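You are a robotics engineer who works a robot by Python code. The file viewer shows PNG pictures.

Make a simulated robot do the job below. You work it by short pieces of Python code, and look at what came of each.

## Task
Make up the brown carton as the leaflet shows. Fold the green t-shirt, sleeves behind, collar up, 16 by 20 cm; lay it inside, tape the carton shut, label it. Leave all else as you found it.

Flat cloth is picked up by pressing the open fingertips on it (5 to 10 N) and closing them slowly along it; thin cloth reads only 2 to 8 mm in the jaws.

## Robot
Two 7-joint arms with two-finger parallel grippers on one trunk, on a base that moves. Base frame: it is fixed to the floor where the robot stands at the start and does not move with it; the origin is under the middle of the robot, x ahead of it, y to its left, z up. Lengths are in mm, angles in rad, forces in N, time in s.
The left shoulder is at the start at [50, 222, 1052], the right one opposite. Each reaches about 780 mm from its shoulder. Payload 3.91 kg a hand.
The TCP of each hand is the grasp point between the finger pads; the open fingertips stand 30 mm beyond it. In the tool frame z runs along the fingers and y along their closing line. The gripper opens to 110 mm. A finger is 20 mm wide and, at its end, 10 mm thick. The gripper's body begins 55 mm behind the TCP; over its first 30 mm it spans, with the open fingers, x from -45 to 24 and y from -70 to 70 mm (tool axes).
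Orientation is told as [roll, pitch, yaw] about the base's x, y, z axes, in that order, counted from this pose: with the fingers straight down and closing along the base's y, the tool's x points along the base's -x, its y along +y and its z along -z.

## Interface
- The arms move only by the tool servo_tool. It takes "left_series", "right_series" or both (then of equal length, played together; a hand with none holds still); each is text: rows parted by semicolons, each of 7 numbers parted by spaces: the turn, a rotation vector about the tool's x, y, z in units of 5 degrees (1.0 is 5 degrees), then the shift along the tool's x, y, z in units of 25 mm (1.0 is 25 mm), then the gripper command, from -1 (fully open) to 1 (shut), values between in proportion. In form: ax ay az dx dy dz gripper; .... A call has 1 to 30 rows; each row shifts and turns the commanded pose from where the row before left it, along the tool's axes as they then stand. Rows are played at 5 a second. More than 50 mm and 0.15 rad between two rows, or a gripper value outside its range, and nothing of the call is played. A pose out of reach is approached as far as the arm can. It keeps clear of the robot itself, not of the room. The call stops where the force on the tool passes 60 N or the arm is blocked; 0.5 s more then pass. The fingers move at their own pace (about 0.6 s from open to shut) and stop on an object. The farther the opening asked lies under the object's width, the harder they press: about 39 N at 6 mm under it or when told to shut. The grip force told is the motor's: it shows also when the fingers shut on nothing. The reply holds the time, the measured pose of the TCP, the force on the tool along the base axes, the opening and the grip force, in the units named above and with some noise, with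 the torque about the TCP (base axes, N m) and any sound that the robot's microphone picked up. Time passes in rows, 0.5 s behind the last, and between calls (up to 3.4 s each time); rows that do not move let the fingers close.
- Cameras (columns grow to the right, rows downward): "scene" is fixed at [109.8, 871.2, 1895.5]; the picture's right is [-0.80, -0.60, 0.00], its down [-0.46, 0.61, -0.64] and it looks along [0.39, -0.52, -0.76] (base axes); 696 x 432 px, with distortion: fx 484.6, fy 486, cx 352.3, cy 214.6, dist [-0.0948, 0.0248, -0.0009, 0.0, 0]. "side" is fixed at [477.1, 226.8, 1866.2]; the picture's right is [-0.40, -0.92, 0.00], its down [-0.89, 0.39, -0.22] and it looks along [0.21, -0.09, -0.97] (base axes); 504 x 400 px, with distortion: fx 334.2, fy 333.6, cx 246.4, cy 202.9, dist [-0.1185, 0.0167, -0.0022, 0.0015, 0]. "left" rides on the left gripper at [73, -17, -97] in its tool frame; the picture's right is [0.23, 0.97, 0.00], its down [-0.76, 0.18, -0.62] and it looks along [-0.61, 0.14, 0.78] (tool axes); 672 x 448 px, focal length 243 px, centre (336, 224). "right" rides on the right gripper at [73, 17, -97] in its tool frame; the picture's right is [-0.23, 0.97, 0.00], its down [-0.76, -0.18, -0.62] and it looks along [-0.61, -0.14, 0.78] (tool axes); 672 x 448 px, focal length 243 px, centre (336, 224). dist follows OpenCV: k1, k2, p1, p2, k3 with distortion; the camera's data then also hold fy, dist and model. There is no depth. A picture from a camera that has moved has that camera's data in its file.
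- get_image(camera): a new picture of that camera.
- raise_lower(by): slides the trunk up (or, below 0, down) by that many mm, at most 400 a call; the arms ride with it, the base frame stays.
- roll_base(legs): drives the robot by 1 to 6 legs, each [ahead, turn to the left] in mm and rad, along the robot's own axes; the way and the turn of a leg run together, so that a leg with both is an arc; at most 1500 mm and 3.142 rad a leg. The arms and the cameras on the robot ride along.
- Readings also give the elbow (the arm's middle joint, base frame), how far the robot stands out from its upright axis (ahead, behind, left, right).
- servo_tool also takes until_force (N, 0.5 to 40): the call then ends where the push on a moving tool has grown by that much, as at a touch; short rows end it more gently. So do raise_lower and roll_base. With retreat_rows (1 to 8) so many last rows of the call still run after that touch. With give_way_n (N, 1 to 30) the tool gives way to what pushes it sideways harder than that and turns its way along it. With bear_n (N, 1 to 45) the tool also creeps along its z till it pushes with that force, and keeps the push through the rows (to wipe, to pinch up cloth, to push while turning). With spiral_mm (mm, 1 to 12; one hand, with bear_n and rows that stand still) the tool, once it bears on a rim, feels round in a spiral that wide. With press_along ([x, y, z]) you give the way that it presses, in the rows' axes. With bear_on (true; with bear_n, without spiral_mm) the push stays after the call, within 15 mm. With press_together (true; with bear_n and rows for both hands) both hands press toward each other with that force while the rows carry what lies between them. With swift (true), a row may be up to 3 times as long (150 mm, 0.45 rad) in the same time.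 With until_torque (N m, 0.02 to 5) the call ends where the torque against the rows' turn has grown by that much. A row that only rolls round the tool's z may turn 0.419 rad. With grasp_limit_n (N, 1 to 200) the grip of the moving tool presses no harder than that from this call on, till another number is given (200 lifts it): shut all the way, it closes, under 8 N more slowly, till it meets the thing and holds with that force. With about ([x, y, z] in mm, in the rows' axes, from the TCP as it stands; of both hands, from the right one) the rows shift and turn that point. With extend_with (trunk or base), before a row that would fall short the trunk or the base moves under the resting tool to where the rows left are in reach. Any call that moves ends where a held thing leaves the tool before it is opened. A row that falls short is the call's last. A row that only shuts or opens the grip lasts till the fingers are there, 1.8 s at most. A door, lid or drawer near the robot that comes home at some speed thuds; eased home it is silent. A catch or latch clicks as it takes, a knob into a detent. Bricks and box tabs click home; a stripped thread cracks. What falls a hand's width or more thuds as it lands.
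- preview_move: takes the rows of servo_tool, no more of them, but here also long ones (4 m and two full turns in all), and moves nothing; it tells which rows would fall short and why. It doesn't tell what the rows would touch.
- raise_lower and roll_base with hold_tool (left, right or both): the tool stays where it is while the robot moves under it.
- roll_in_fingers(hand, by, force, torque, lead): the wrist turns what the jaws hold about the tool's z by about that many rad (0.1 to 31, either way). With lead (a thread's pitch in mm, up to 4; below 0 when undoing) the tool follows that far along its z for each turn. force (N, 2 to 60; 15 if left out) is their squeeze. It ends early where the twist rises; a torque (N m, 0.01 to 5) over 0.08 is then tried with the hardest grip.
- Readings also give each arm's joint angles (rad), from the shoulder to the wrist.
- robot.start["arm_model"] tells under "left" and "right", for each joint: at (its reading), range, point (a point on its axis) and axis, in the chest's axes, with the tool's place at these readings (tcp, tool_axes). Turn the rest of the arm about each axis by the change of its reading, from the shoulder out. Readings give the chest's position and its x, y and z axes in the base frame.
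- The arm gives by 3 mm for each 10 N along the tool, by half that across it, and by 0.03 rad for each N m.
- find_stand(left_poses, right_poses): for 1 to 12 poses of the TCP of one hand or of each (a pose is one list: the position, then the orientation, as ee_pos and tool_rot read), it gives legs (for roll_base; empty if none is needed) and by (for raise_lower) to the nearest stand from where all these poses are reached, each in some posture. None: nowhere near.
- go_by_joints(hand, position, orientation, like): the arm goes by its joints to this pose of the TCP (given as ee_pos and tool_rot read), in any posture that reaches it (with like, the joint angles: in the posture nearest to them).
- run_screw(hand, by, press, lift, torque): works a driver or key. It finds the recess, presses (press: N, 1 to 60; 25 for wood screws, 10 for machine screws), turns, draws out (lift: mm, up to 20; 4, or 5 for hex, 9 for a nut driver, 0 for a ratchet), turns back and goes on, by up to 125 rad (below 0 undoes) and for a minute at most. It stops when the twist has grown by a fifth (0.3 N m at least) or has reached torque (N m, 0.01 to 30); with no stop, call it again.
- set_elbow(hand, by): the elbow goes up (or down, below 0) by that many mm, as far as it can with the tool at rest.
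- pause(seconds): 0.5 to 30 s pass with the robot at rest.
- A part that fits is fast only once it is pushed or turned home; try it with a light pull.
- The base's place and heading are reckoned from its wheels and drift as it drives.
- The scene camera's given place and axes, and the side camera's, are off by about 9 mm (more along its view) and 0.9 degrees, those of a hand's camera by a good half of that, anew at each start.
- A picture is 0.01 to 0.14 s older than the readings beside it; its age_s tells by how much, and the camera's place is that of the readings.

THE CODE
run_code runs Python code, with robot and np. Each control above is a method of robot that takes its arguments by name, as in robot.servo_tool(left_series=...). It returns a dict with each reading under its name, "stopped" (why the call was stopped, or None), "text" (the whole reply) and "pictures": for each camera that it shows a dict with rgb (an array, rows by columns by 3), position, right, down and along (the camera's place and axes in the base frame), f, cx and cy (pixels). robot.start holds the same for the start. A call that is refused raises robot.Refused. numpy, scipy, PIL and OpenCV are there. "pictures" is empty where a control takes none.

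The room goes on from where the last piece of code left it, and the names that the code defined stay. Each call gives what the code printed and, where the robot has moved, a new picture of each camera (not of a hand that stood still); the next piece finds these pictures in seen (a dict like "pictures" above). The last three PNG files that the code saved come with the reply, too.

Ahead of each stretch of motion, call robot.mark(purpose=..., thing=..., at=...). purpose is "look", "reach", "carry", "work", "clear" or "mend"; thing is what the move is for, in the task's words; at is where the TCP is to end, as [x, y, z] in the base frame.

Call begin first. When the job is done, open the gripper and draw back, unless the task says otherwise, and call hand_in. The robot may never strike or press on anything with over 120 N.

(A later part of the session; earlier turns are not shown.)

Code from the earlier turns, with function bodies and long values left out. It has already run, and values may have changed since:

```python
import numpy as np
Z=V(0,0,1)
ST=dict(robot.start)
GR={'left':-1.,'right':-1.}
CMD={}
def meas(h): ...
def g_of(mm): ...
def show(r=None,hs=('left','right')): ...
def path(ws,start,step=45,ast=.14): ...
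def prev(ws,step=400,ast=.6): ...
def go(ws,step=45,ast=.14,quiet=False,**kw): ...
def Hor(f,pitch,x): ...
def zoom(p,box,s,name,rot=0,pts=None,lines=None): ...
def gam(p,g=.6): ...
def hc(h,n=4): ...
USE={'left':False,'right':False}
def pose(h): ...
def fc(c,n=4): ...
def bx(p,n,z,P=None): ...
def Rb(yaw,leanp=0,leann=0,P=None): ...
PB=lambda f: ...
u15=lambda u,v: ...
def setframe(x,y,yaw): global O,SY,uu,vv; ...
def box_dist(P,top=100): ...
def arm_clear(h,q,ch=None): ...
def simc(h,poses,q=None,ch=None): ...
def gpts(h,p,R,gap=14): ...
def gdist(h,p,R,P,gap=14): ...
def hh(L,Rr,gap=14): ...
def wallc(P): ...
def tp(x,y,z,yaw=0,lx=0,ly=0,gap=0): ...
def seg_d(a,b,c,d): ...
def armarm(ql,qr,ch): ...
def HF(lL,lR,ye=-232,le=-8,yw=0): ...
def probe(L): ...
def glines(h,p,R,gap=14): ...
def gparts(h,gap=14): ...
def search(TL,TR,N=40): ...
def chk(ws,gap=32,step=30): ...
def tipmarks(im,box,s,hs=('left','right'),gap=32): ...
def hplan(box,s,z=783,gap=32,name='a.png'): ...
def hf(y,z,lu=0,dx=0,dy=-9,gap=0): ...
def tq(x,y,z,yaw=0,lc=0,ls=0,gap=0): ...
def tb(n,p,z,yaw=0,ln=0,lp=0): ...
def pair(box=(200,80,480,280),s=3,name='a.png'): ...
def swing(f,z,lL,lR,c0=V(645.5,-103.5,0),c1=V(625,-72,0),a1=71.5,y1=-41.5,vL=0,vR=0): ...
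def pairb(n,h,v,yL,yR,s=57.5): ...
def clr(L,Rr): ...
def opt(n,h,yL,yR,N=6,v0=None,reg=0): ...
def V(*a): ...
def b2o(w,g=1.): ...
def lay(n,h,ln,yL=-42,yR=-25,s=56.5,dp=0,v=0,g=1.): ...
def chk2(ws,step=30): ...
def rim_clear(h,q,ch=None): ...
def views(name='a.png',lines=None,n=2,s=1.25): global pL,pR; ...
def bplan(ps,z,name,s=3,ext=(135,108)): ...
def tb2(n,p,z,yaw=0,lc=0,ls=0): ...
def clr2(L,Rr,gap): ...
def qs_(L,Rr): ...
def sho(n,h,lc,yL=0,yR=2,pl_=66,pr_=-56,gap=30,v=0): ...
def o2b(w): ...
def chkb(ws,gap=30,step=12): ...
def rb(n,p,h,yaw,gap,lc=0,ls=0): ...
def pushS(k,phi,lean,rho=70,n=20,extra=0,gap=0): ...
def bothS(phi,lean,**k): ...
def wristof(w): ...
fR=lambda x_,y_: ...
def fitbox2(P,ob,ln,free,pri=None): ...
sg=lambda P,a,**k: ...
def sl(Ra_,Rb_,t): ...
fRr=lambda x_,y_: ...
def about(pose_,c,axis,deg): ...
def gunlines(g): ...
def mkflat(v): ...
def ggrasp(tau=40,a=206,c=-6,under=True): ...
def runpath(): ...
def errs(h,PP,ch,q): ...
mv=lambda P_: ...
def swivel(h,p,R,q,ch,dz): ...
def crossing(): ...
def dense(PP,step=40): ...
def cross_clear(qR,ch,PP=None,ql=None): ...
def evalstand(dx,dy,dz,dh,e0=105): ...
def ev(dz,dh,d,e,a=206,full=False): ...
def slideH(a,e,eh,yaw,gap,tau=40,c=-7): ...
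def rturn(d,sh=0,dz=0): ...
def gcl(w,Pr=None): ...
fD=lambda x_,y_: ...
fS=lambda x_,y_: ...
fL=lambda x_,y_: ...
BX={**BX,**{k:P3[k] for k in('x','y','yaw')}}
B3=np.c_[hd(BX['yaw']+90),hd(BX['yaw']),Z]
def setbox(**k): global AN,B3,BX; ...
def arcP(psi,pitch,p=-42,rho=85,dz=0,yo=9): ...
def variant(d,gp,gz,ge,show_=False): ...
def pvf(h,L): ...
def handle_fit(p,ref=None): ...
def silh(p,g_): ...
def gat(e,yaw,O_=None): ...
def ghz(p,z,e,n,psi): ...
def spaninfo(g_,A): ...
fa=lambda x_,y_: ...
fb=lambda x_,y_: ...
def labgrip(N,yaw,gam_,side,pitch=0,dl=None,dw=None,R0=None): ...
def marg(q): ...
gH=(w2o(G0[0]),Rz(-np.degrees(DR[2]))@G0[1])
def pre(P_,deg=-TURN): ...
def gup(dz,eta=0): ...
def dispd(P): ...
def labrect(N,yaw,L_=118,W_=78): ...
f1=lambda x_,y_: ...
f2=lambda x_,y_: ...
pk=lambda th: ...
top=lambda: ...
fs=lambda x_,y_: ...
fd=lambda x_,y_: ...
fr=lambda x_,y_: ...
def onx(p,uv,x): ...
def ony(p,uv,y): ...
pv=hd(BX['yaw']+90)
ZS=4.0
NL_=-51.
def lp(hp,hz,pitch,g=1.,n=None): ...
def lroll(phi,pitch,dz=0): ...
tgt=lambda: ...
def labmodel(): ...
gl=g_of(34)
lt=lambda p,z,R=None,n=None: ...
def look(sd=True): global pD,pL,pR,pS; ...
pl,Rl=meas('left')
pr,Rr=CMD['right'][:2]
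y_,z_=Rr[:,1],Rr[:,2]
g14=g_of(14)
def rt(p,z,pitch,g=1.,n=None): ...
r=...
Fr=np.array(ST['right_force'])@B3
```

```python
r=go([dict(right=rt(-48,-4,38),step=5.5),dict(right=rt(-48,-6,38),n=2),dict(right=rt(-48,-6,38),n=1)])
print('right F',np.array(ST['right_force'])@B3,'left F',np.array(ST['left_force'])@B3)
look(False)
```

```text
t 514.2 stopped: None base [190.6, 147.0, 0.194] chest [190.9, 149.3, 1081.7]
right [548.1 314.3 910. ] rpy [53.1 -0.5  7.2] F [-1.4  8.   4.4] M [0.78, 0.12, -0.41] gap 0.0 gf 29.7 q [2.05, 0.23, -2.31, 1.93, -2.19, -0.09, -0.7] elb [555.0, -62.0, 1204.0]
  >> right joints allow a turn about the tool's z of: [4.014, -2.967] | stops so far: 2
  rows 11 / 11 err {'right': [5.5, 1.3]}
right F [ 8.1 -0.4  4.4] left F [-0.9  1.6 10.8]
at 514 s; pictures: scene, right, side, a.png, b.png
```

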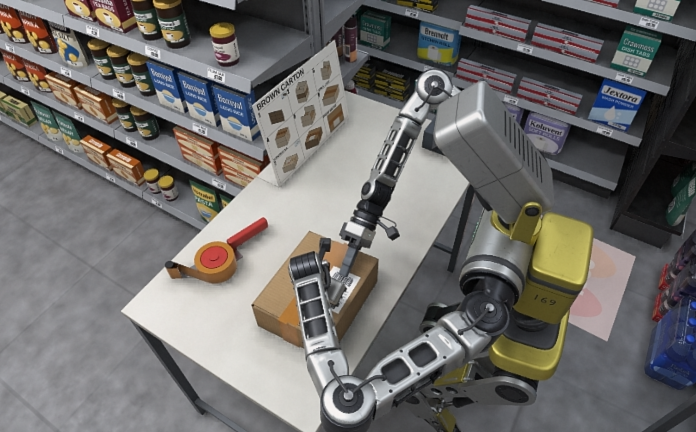

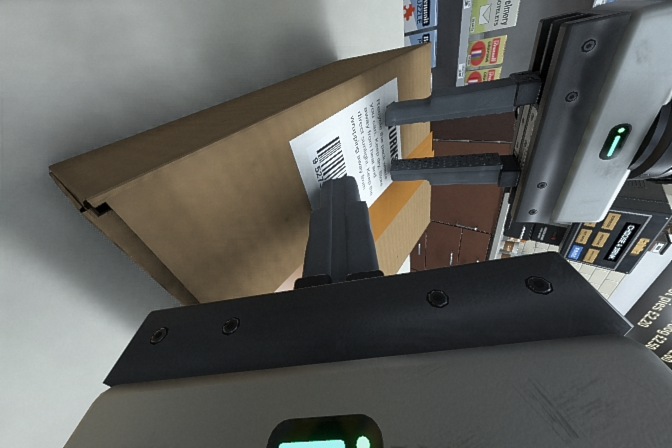

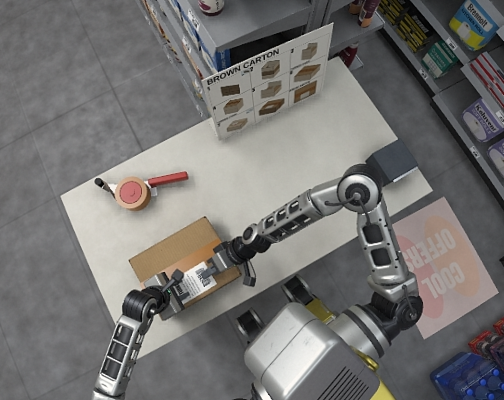

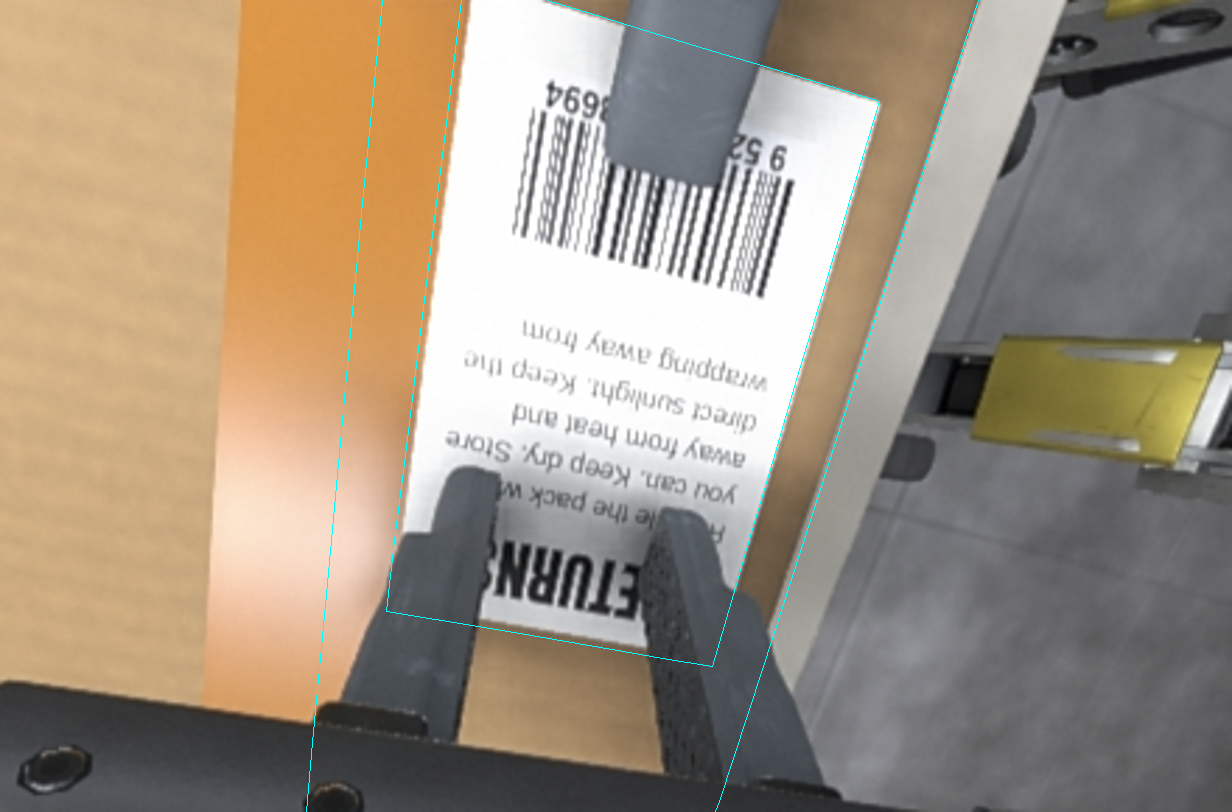

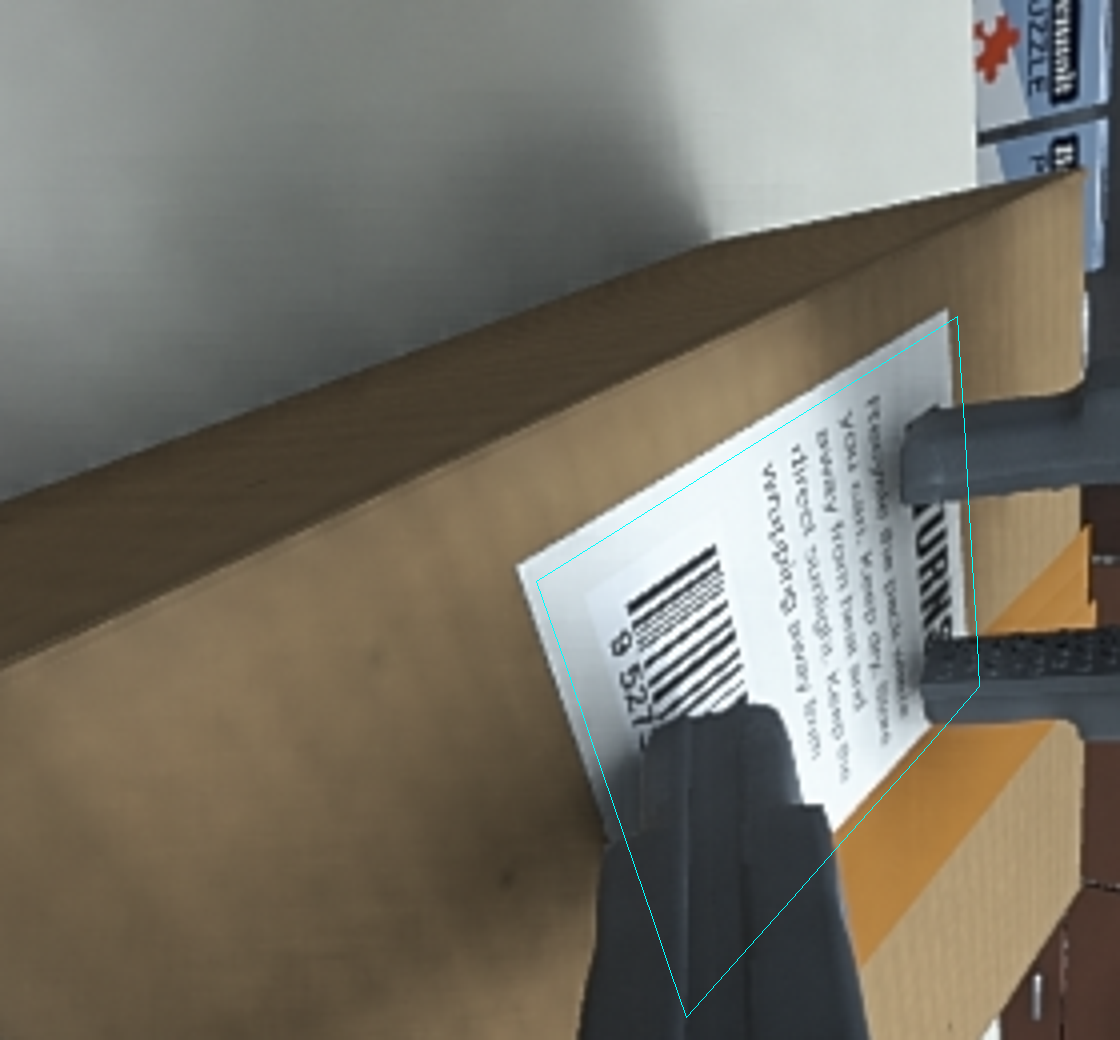

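```python
R26=Rb(BX['yaw']+90,26,0);g44=g_of(44)
l2=lambda p,z,R=R26:(*lt(p,z,R,n=-52)[:2],g44)
Rh=rt(-44,-7,38)
def hh2(L,Rr):
    A=gpts('left',*L[:2],44);A=A[((A-L[0])@L[1])[:,2]<-56];return round(gdist('right',*Rr[:2],A,0))
print([hh2(l2(p,0),Rh) for p in(-30,-22,-10)])
robot.mark(purpose='work',thing='label (smooth it down)',at=l2(42,1)[0].round().tolist())
ws=[dict(left=lt(32,4),right=Rh,n=2),dict(left=(*lt(24,14)[:2],g_of(38)),step=12),dict(left=l2(-14,14),step=16),dict(left=l2(-22,7),step=8),dict(left=l2(-22,1),step=3),dict(left=l2(-22,1),n=1)]
r=go(ws,quiet=True)
print('right F',np.array(ST['right_force'])@B3,'left F',np.array(ST['left_force'])@B3,r['stopped'])
if not r['stopped']:
    r=go([dict(left=l2(46,1),step=6)])
    print('right F',np.array(ST['right_force'])@B3,'left F',np.array(ST['left_force'])@B3)
look(False)
```

```text
[42, 47, 54]
right F [-2.7 -1.4  8.7] left F [1.9 0.7 7.1] None
t 519.6 stopped: None base [190.5, 147.0, 0.194] chest [190.8, 148.4, 1081.7]
left [532.5 430.7 916.2] rpy [ 0.  26.5 97.1] F [ 2.7 -1.7  7.8] M [-0.63, 0.41, -0.12] gap 43.7 gf 0.2 q [1.63, 1.18, -1.63, 1.99, -1.2, 1.26, -0.89] elb [276.0, 665.0, 1088.0]
  >> left joints allow a turn about the tool's z of: [2.094, -4.014] | stops so far: 2
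  rows 12 / 12 err {'left': [4.5, 0.6]}
right F [-0.6 -1.2  7.9] left F [-2.   2.5  7.8]
at 520 s; pictures: scene, left, side, a.png, b.png
```

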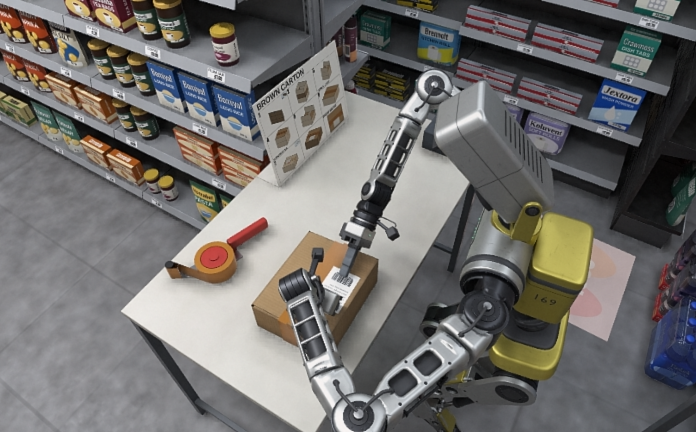

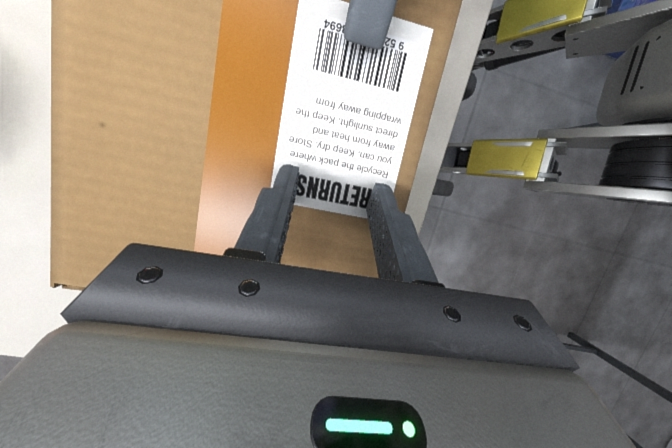

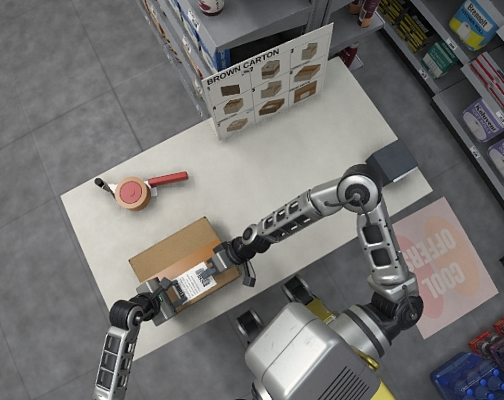

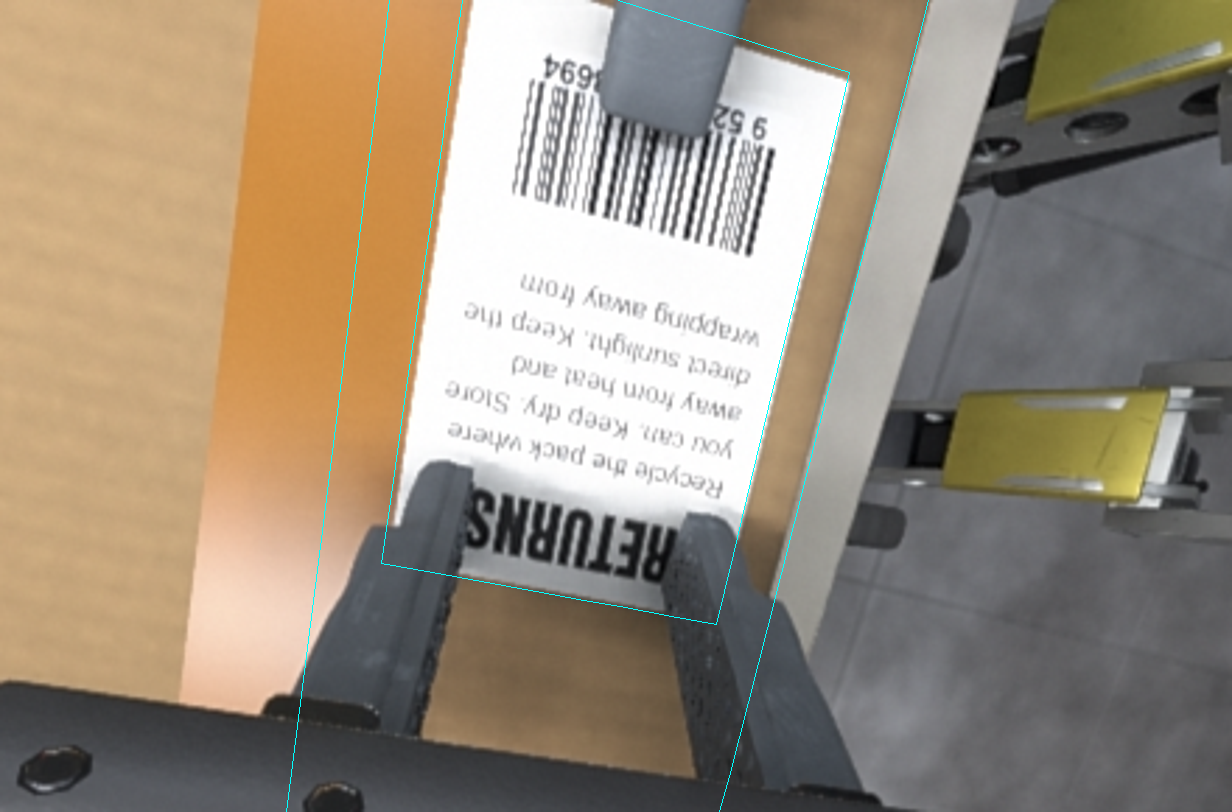

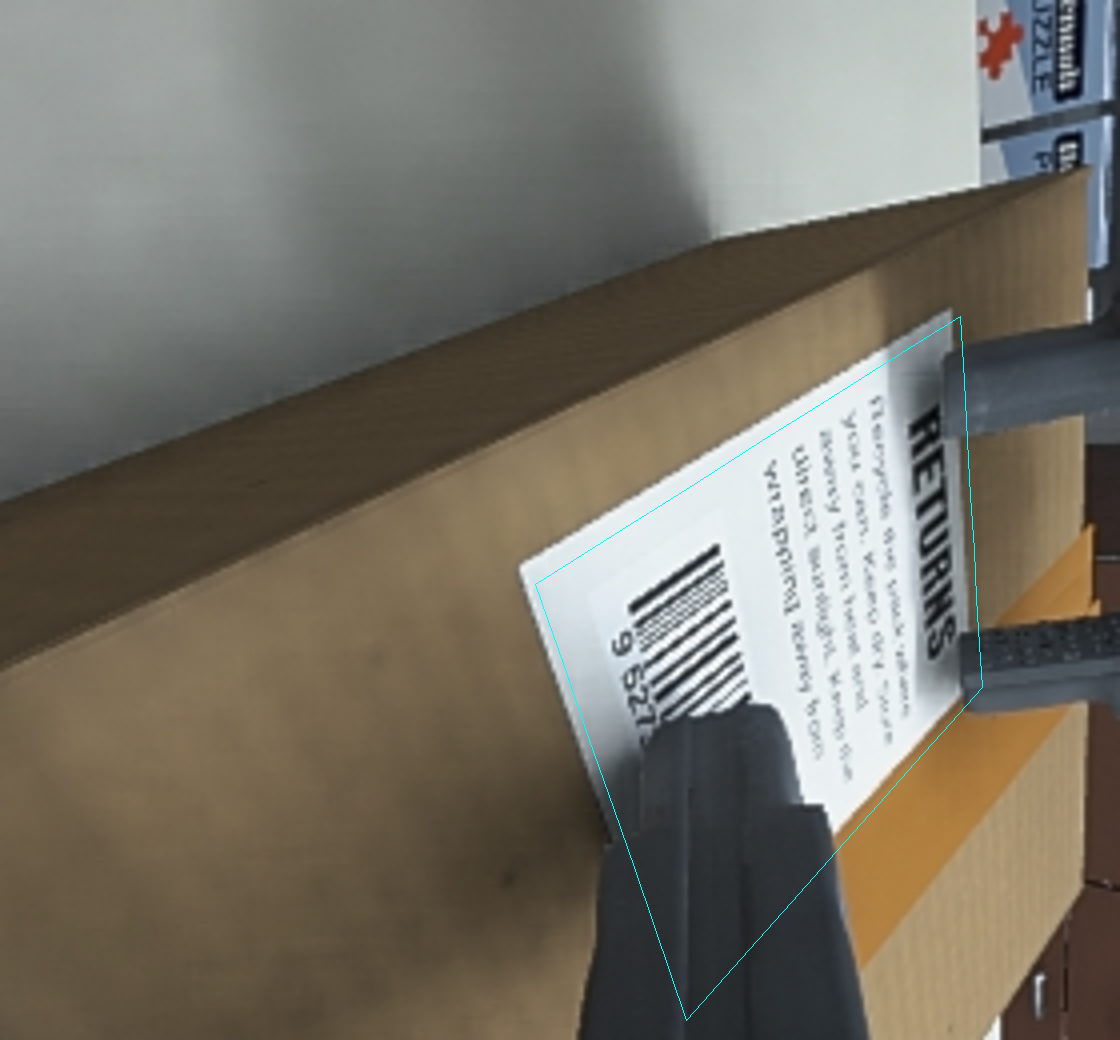

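```python
Rend=rt(-215,95,38,g_of(70),n=-40);Lend=(*lt(175,130,R26,n=-51)[:2],g_of(70))
robot.mark(purpose='clear',thing='labelled carton',at=Rend[0].round().tolist())
ws=[dict(left=l2(45,14),right=rt(-45,10,38),step=9),dict(left=l2(62,50),right=rt(-70,45,38),step=22),dict(left=Lend,right=Rend,step=32)]
chk2(ws);_=prev(ws)
if 'every row' in _['text']: r=go(ws)
pS=fc('S');pD=fc('D');pL=hc('left');pR=hc('right')
zoom(pS,(140,170,420,390),4.5,'s.png');zoom(pD,(60,150,280,345),5.5,'d.png',lines=gunlines(gH));zoom(gam(pR,.75),(120,0,440,300),4,'b.png')
```

```text
err 0.0 arms (304, 65) box 66 49 [ 1.7  1.2 -1.6  2.  -1.2  1.3 -0.9] [ 2.1  0.2 -2.3  1.9 -2.2 -0.1 -0.7]
err 0.0 arms (343, 106) box 104 90 [ 1.7  1.2 -1.6  1.9 -1.1  1.4 -0.9] [ 2.3  0.2 -2.4  2.  -2.2 -0.2 -0.6]
err 58.5 arms (563, 329) box 206 234 [ 1.9  1.3 -1.5  1.6 -1.   1.8 -1.2] [ 2.6  0.7 -2.5  2.1 -2.8 -0.5 -0.1]
3 rows: right hand would fall short: row 3 (row 3: joint 3, 5 at its end (1 is at the shoulder); short by 43.0 mm and 0.0 rad; another posture of the arm reaches the last pose; with extend_with the robot looks for a place from which the rows are in reach)
at 520 s; pictures: scene, side, s.png, d.png, b.png
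```

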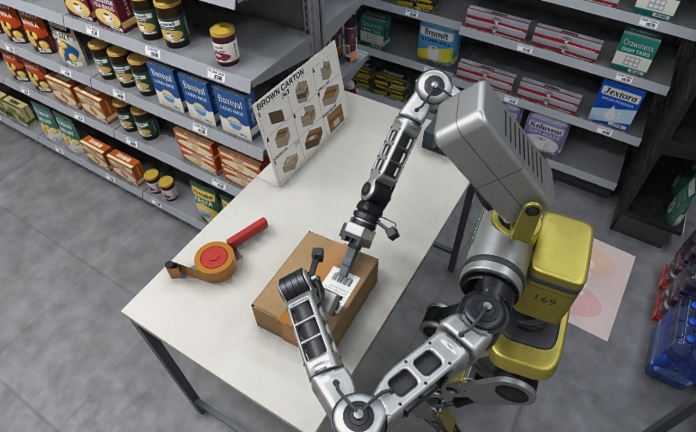

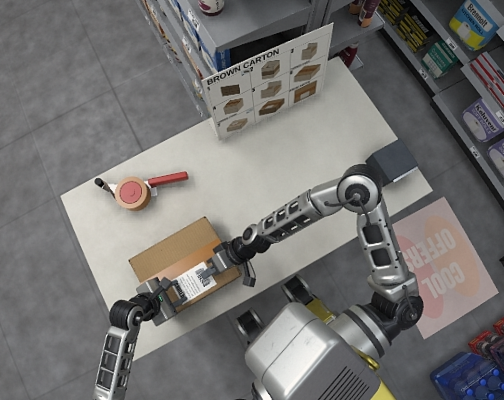

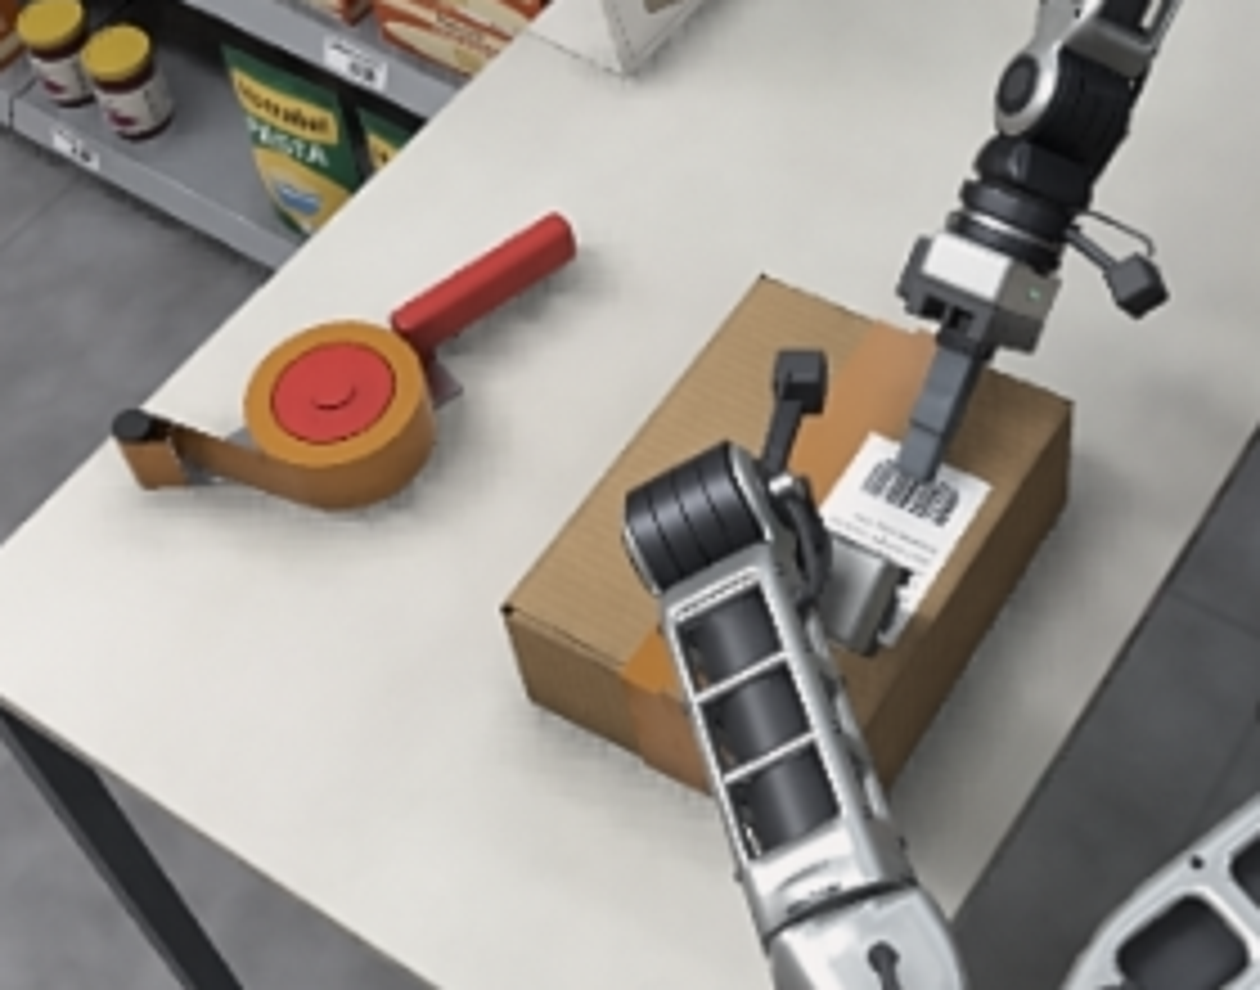

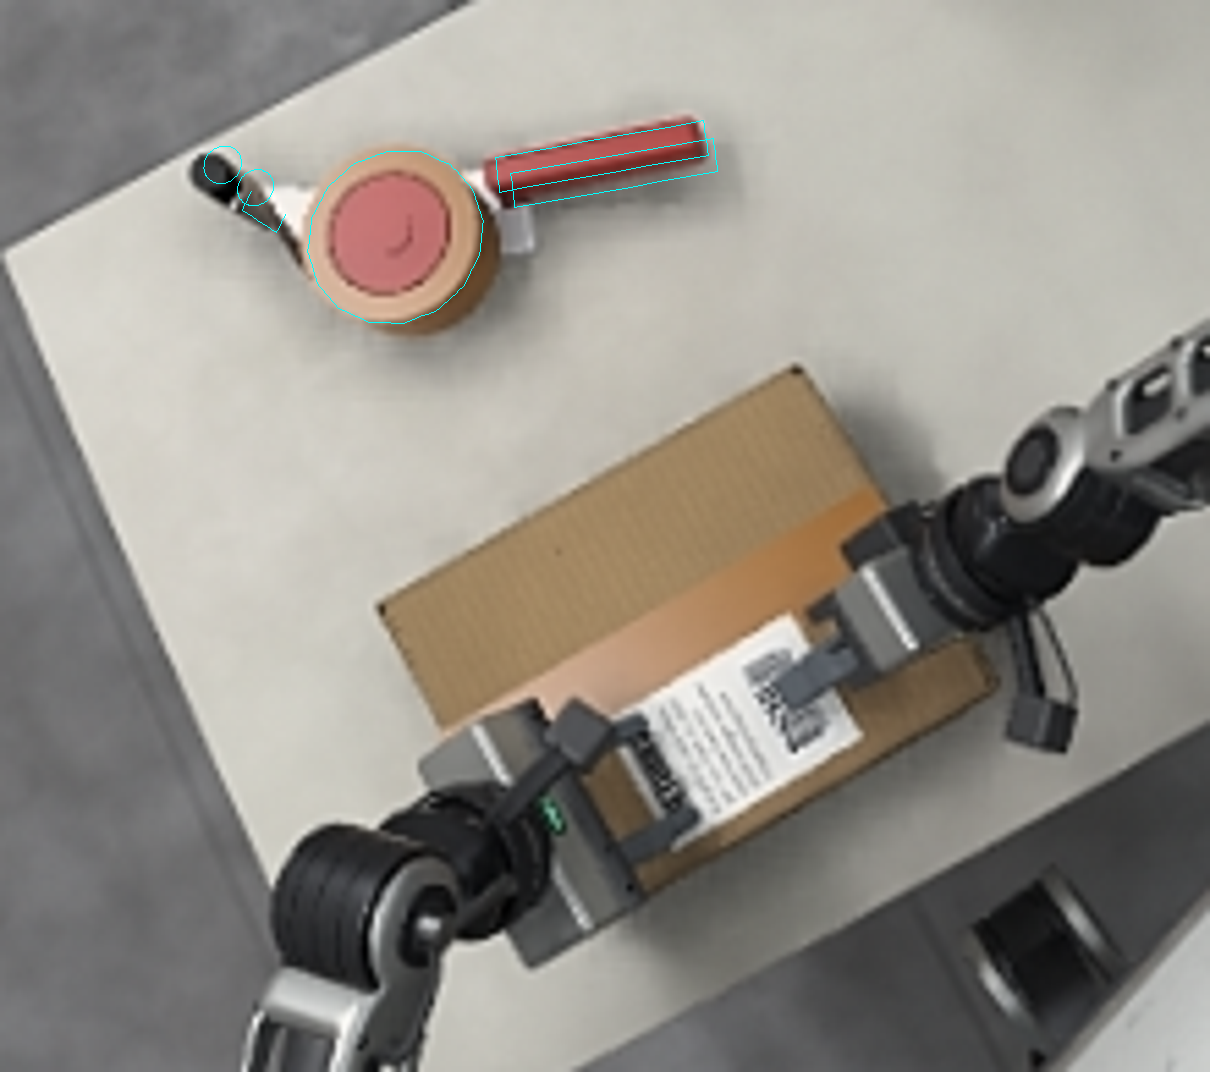

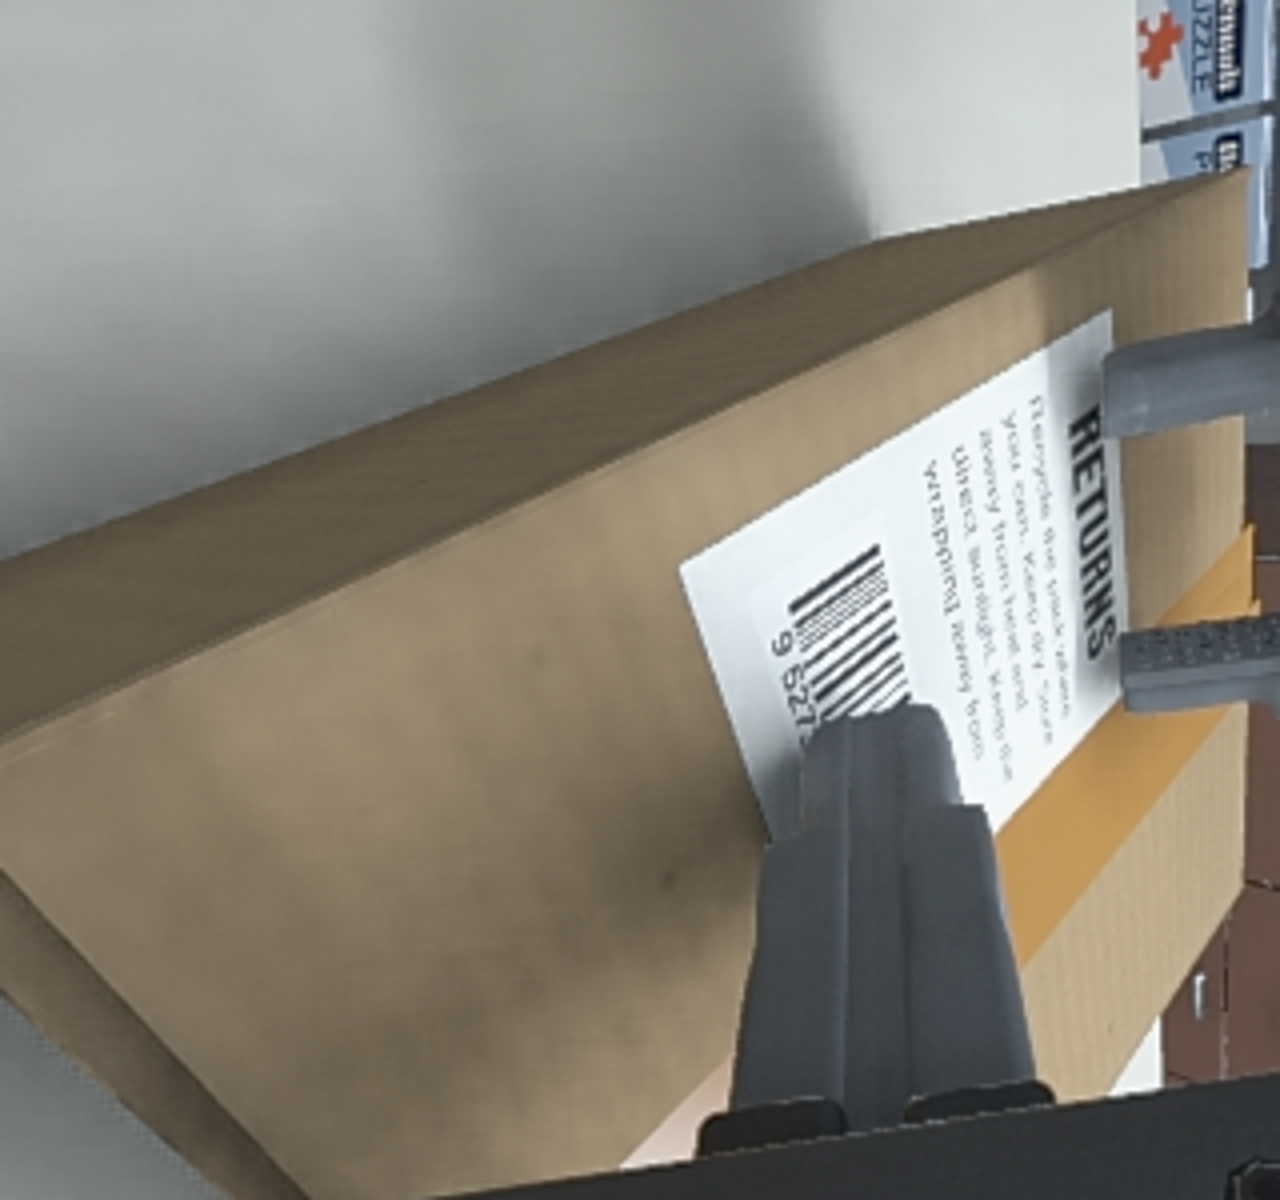

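```python
Rend=rt(-250,70,14,g_of(80),n=-10);Lend=(*lt(175,130,R26,n=-51)[:2],g_of(80))
robot.mark(purpose='clear',thing='labelled carton',at=Rend[0].round().tolist())
ws=[dict(left=l2(45,14),right=rt(-45,10,38),step=9),dict(left=l2(62,50),right=rt(-80,40,32),step=22),dict(left=Lend,right=Rend,step=32)]
chk2(ws);_=prev(ws)
print([round(box_dist(gpts('right',p,R,55*(1-g)),4)) for p,R,g in path(ws,{h:(*pose(h),GR[h]) for h in('left','right')})['right']])
if 'every row' in _['text']: r=go(ws)
pS=fc('S');pD=fc('D');pL=hc('left');pR=hc('right')
zoom(pS,(140,170,420,390),4.5,'s.png');zoom(pD,(60,150,280,345),5.5,'d.png');zoom(gam(pR,.75),(120,0,440,300),4,'b.png')
```

```text
err 0.0 arms (304, 65) box 66 49 [ 1.7  1.2 -1.6  2.  -1.2  1.3 -0.9] [ 2.1  0.2 -2.3  1.9 -2.2 -0.1 -0.7]
err 0.0 arms (366, 118) box 104 97 [ 1.7  1.2 -1.6  1.9 -1.1  1.4 -0.9] [ 2.2  0.4 -2.4  2.  -2.2 -0.2 -0.7]
err 5.0 arms (680, 410) box 206 281 [ 1.9  1.3 -1.5  1.6 -1.   1.8 -1.2] [ 2.2  1.  -2.5  2.  -2.8 -0.7 -0.5]
3 rows: every row is in reach
[0, 9, 19, 29, 39, 38, 38, 52, 76, 103, 129]
t 522.4 stopped: None base [190.6, 147.0, 0.194] chest [191.7, 149.3, 1081.8]
left [ 517.   562.5 1041.6] rpy [-0.3 26.2 97. ] F [ 2.4  0.5 -0.2] M [-0.11, 0.35, -0.1] gap 79.4 gf 0.1 q [1.86, 1.3, -1.49, 1.64, -1.02, 1.76, -1.16] elb [236.0, 671.0, 1111.0]
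right [614.4 106.7 971.5] rpy [75.9 -0.1  7. ] F [-0.5 -1.4 -2.2] M [0.08, 0.0, -0.36] gap 79.4 gf 0.2 q [2.16, 0.99, -2.56, 1.96, -2.75, -0.73, -0.55] elb [479.0, -269.0, 1164.0]
  >> left joints allow a turn about the tool's z of: [1.745, -4.189] | right joints allow a turn about the tool's z of: [3.491, -2.443] | stops so far: 2
  rows 11 / 11 err {'left': [1.6, 0.4], 'right': [1.0, 0.2]}
at 522 s; pictures: scene, right, left, side, s.png, d.png, b.png
```

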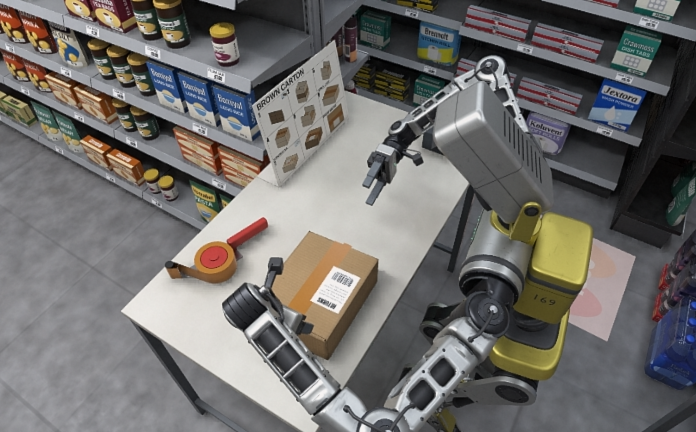

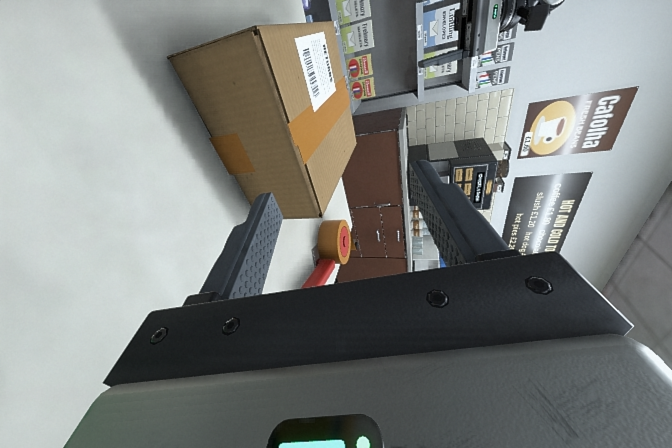

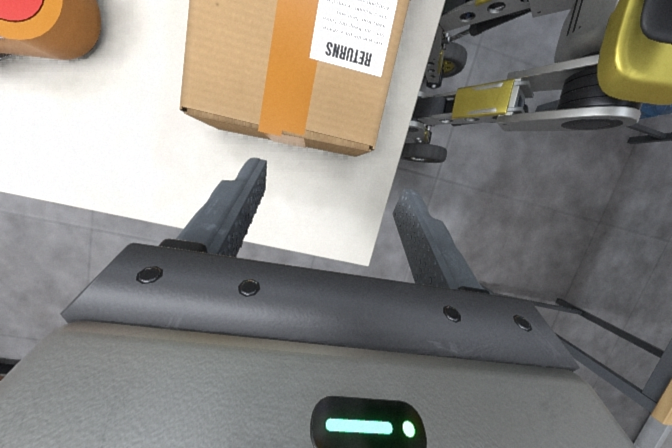

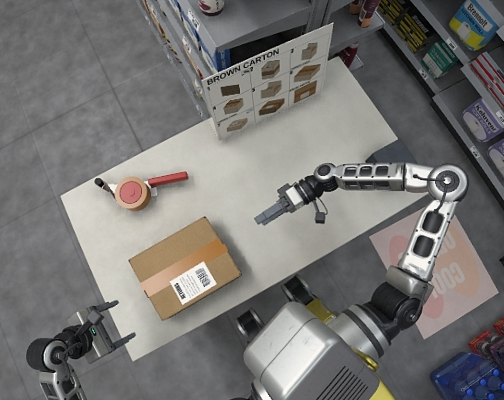

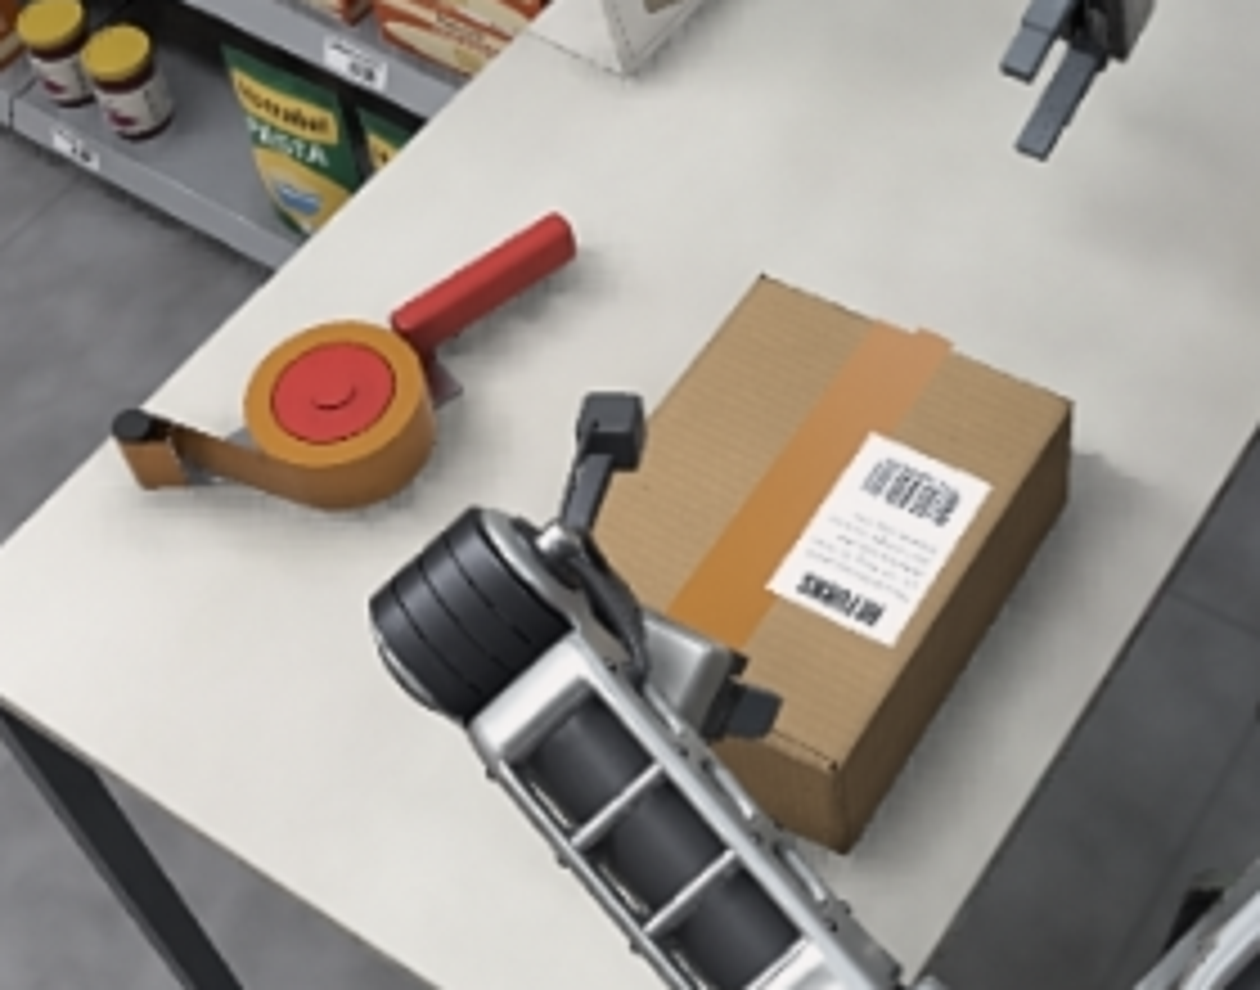

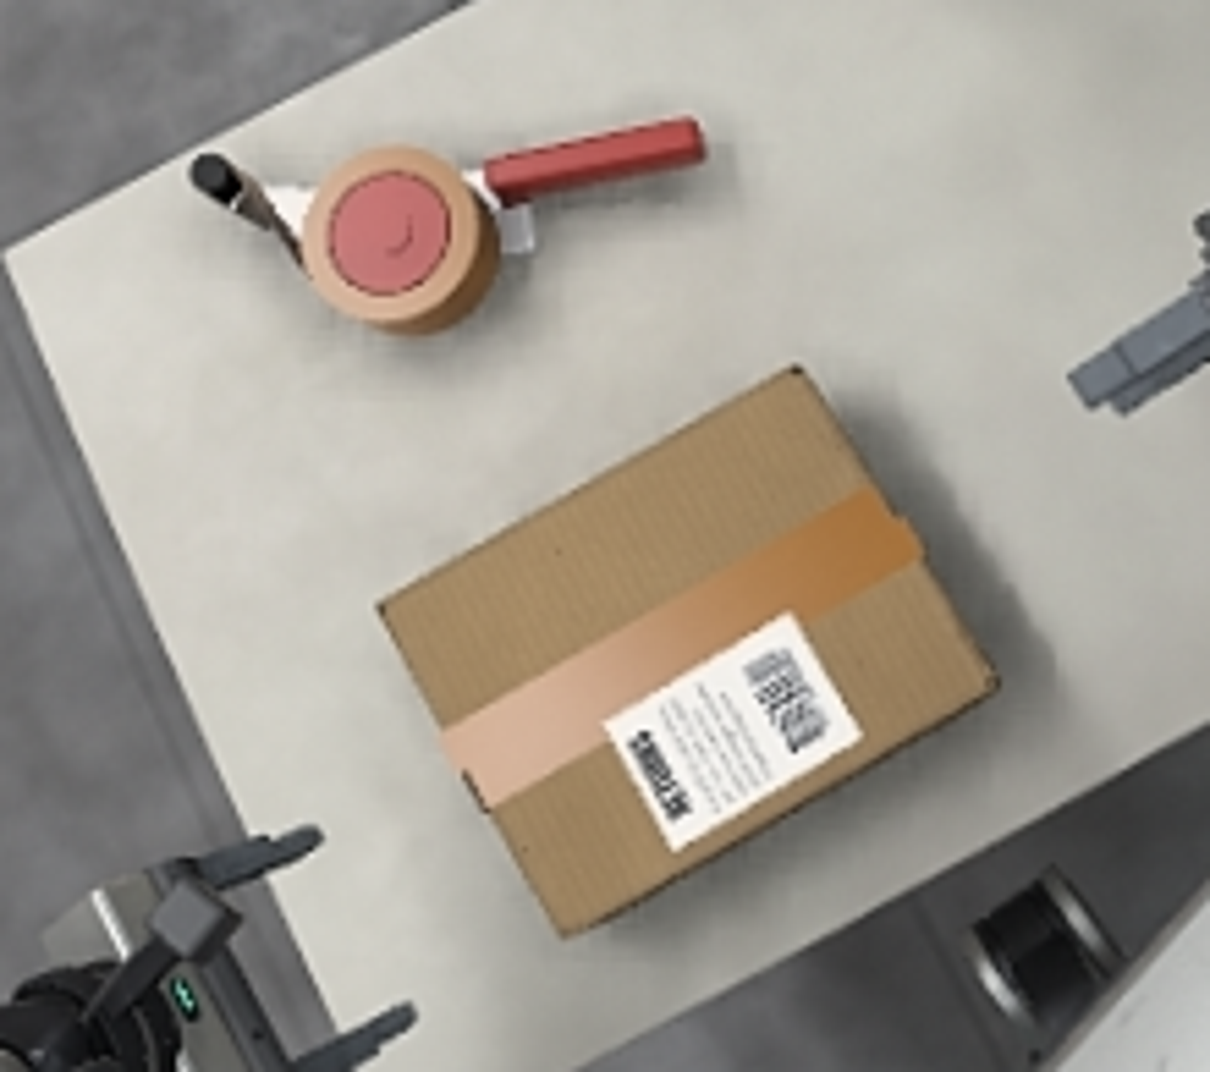

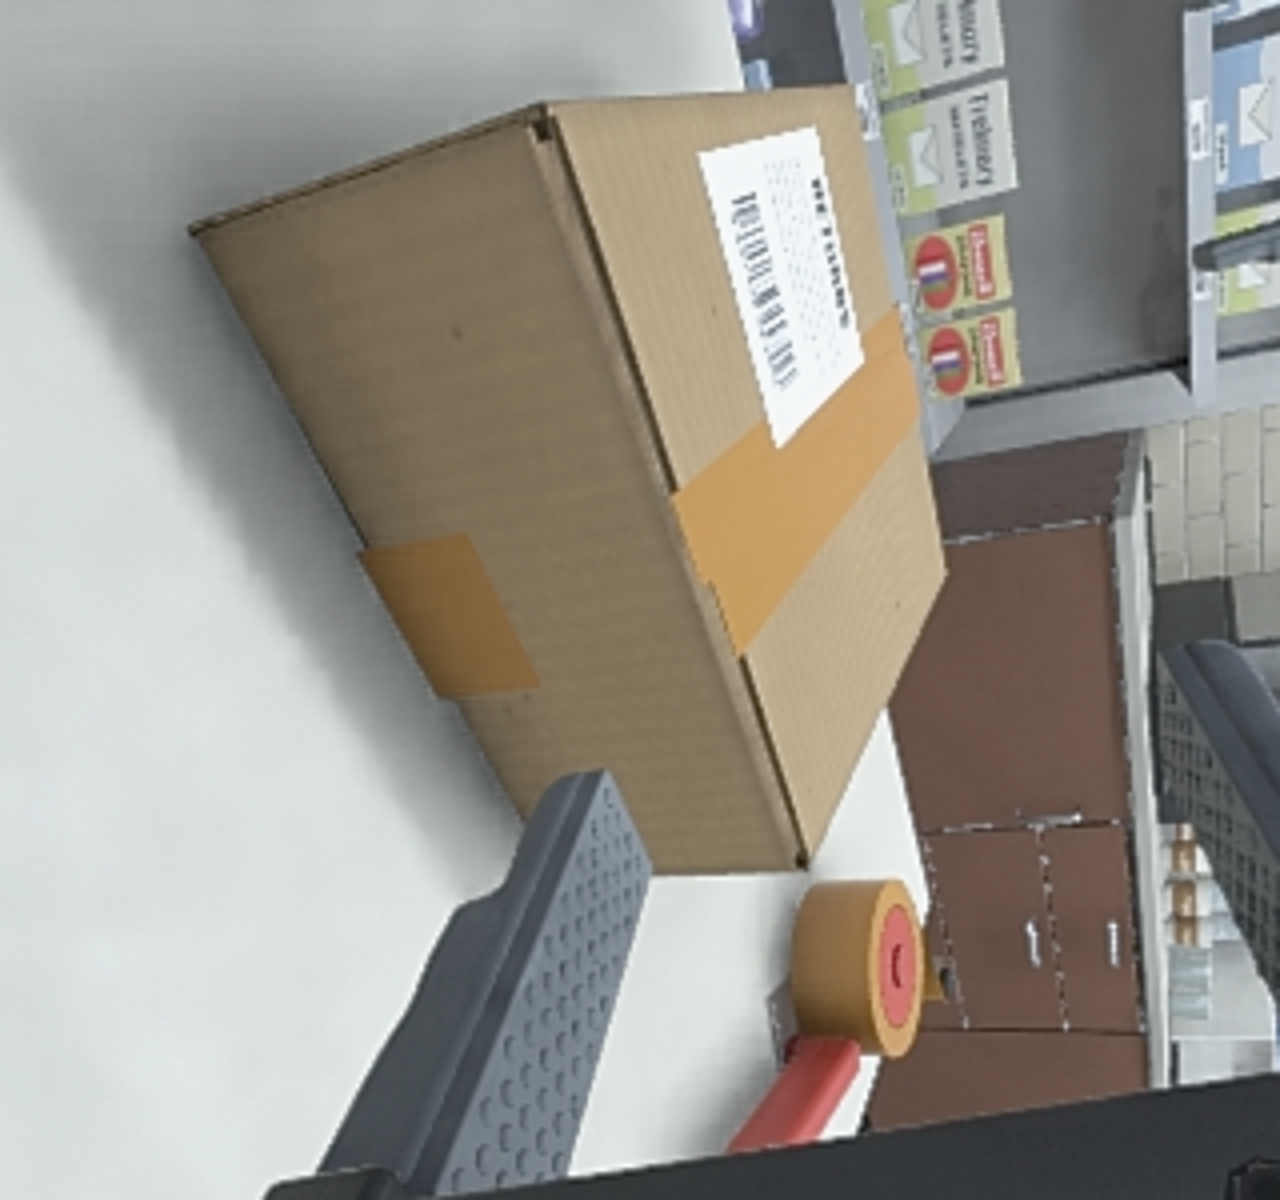

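```python
pR=hc('right',10);pL=hc('left',10)
zoom(gam(pR,.8),(195,95,335,205),9,'a.png');zoom(gam(pL,.9),(235,100,335,165),12,'b.png')
pics=[k for k,v in globals().items() if isinstance(v,dict) and 'rgb' in v];print(pics)
other=[k for k,v in globals().items() if isinstance(v,(dict,list)) and k not in pics and any(isinstance(x,dict) and 'rgb' in x for x in (v.values() if isinstance(v,dict) else v))];print(other)
import glob;print(glob.glob('*.png'))
```

```text
['S0', 'D0', 'R0', 'S1', 'D1', 'R2', 'R1c', 'R2c', 'R3raw', 'R4', 'Sx', 'Dx', 'R5', 'R6', 'L6', 'S2', 'D2', 'L7', 'R7', 'S7', 'D7', 'Sa', 'Da', 'La', 'Ra', 'L7w', 'R7w', 'L6w', 'La2', 'Sw', 'Dw', 'pS', 'pD', 'pL', 'pR', 'pH', 'pD_box', 'pS_box', 'pR_lab', 'pL_lab', 'pLb', 'pRb', 'pDb', 'pSb', 'La0', 'pw', 'pDw', 'pR1', 'pR2', 'pR3', 'pD3', 'pS3']
['seen', 'cams', 'TC', 'cs']
['a.png', 'c.png', 's.png', 'd.png', 'b.png']
at 522 s; pictures: a.png, b.png
```

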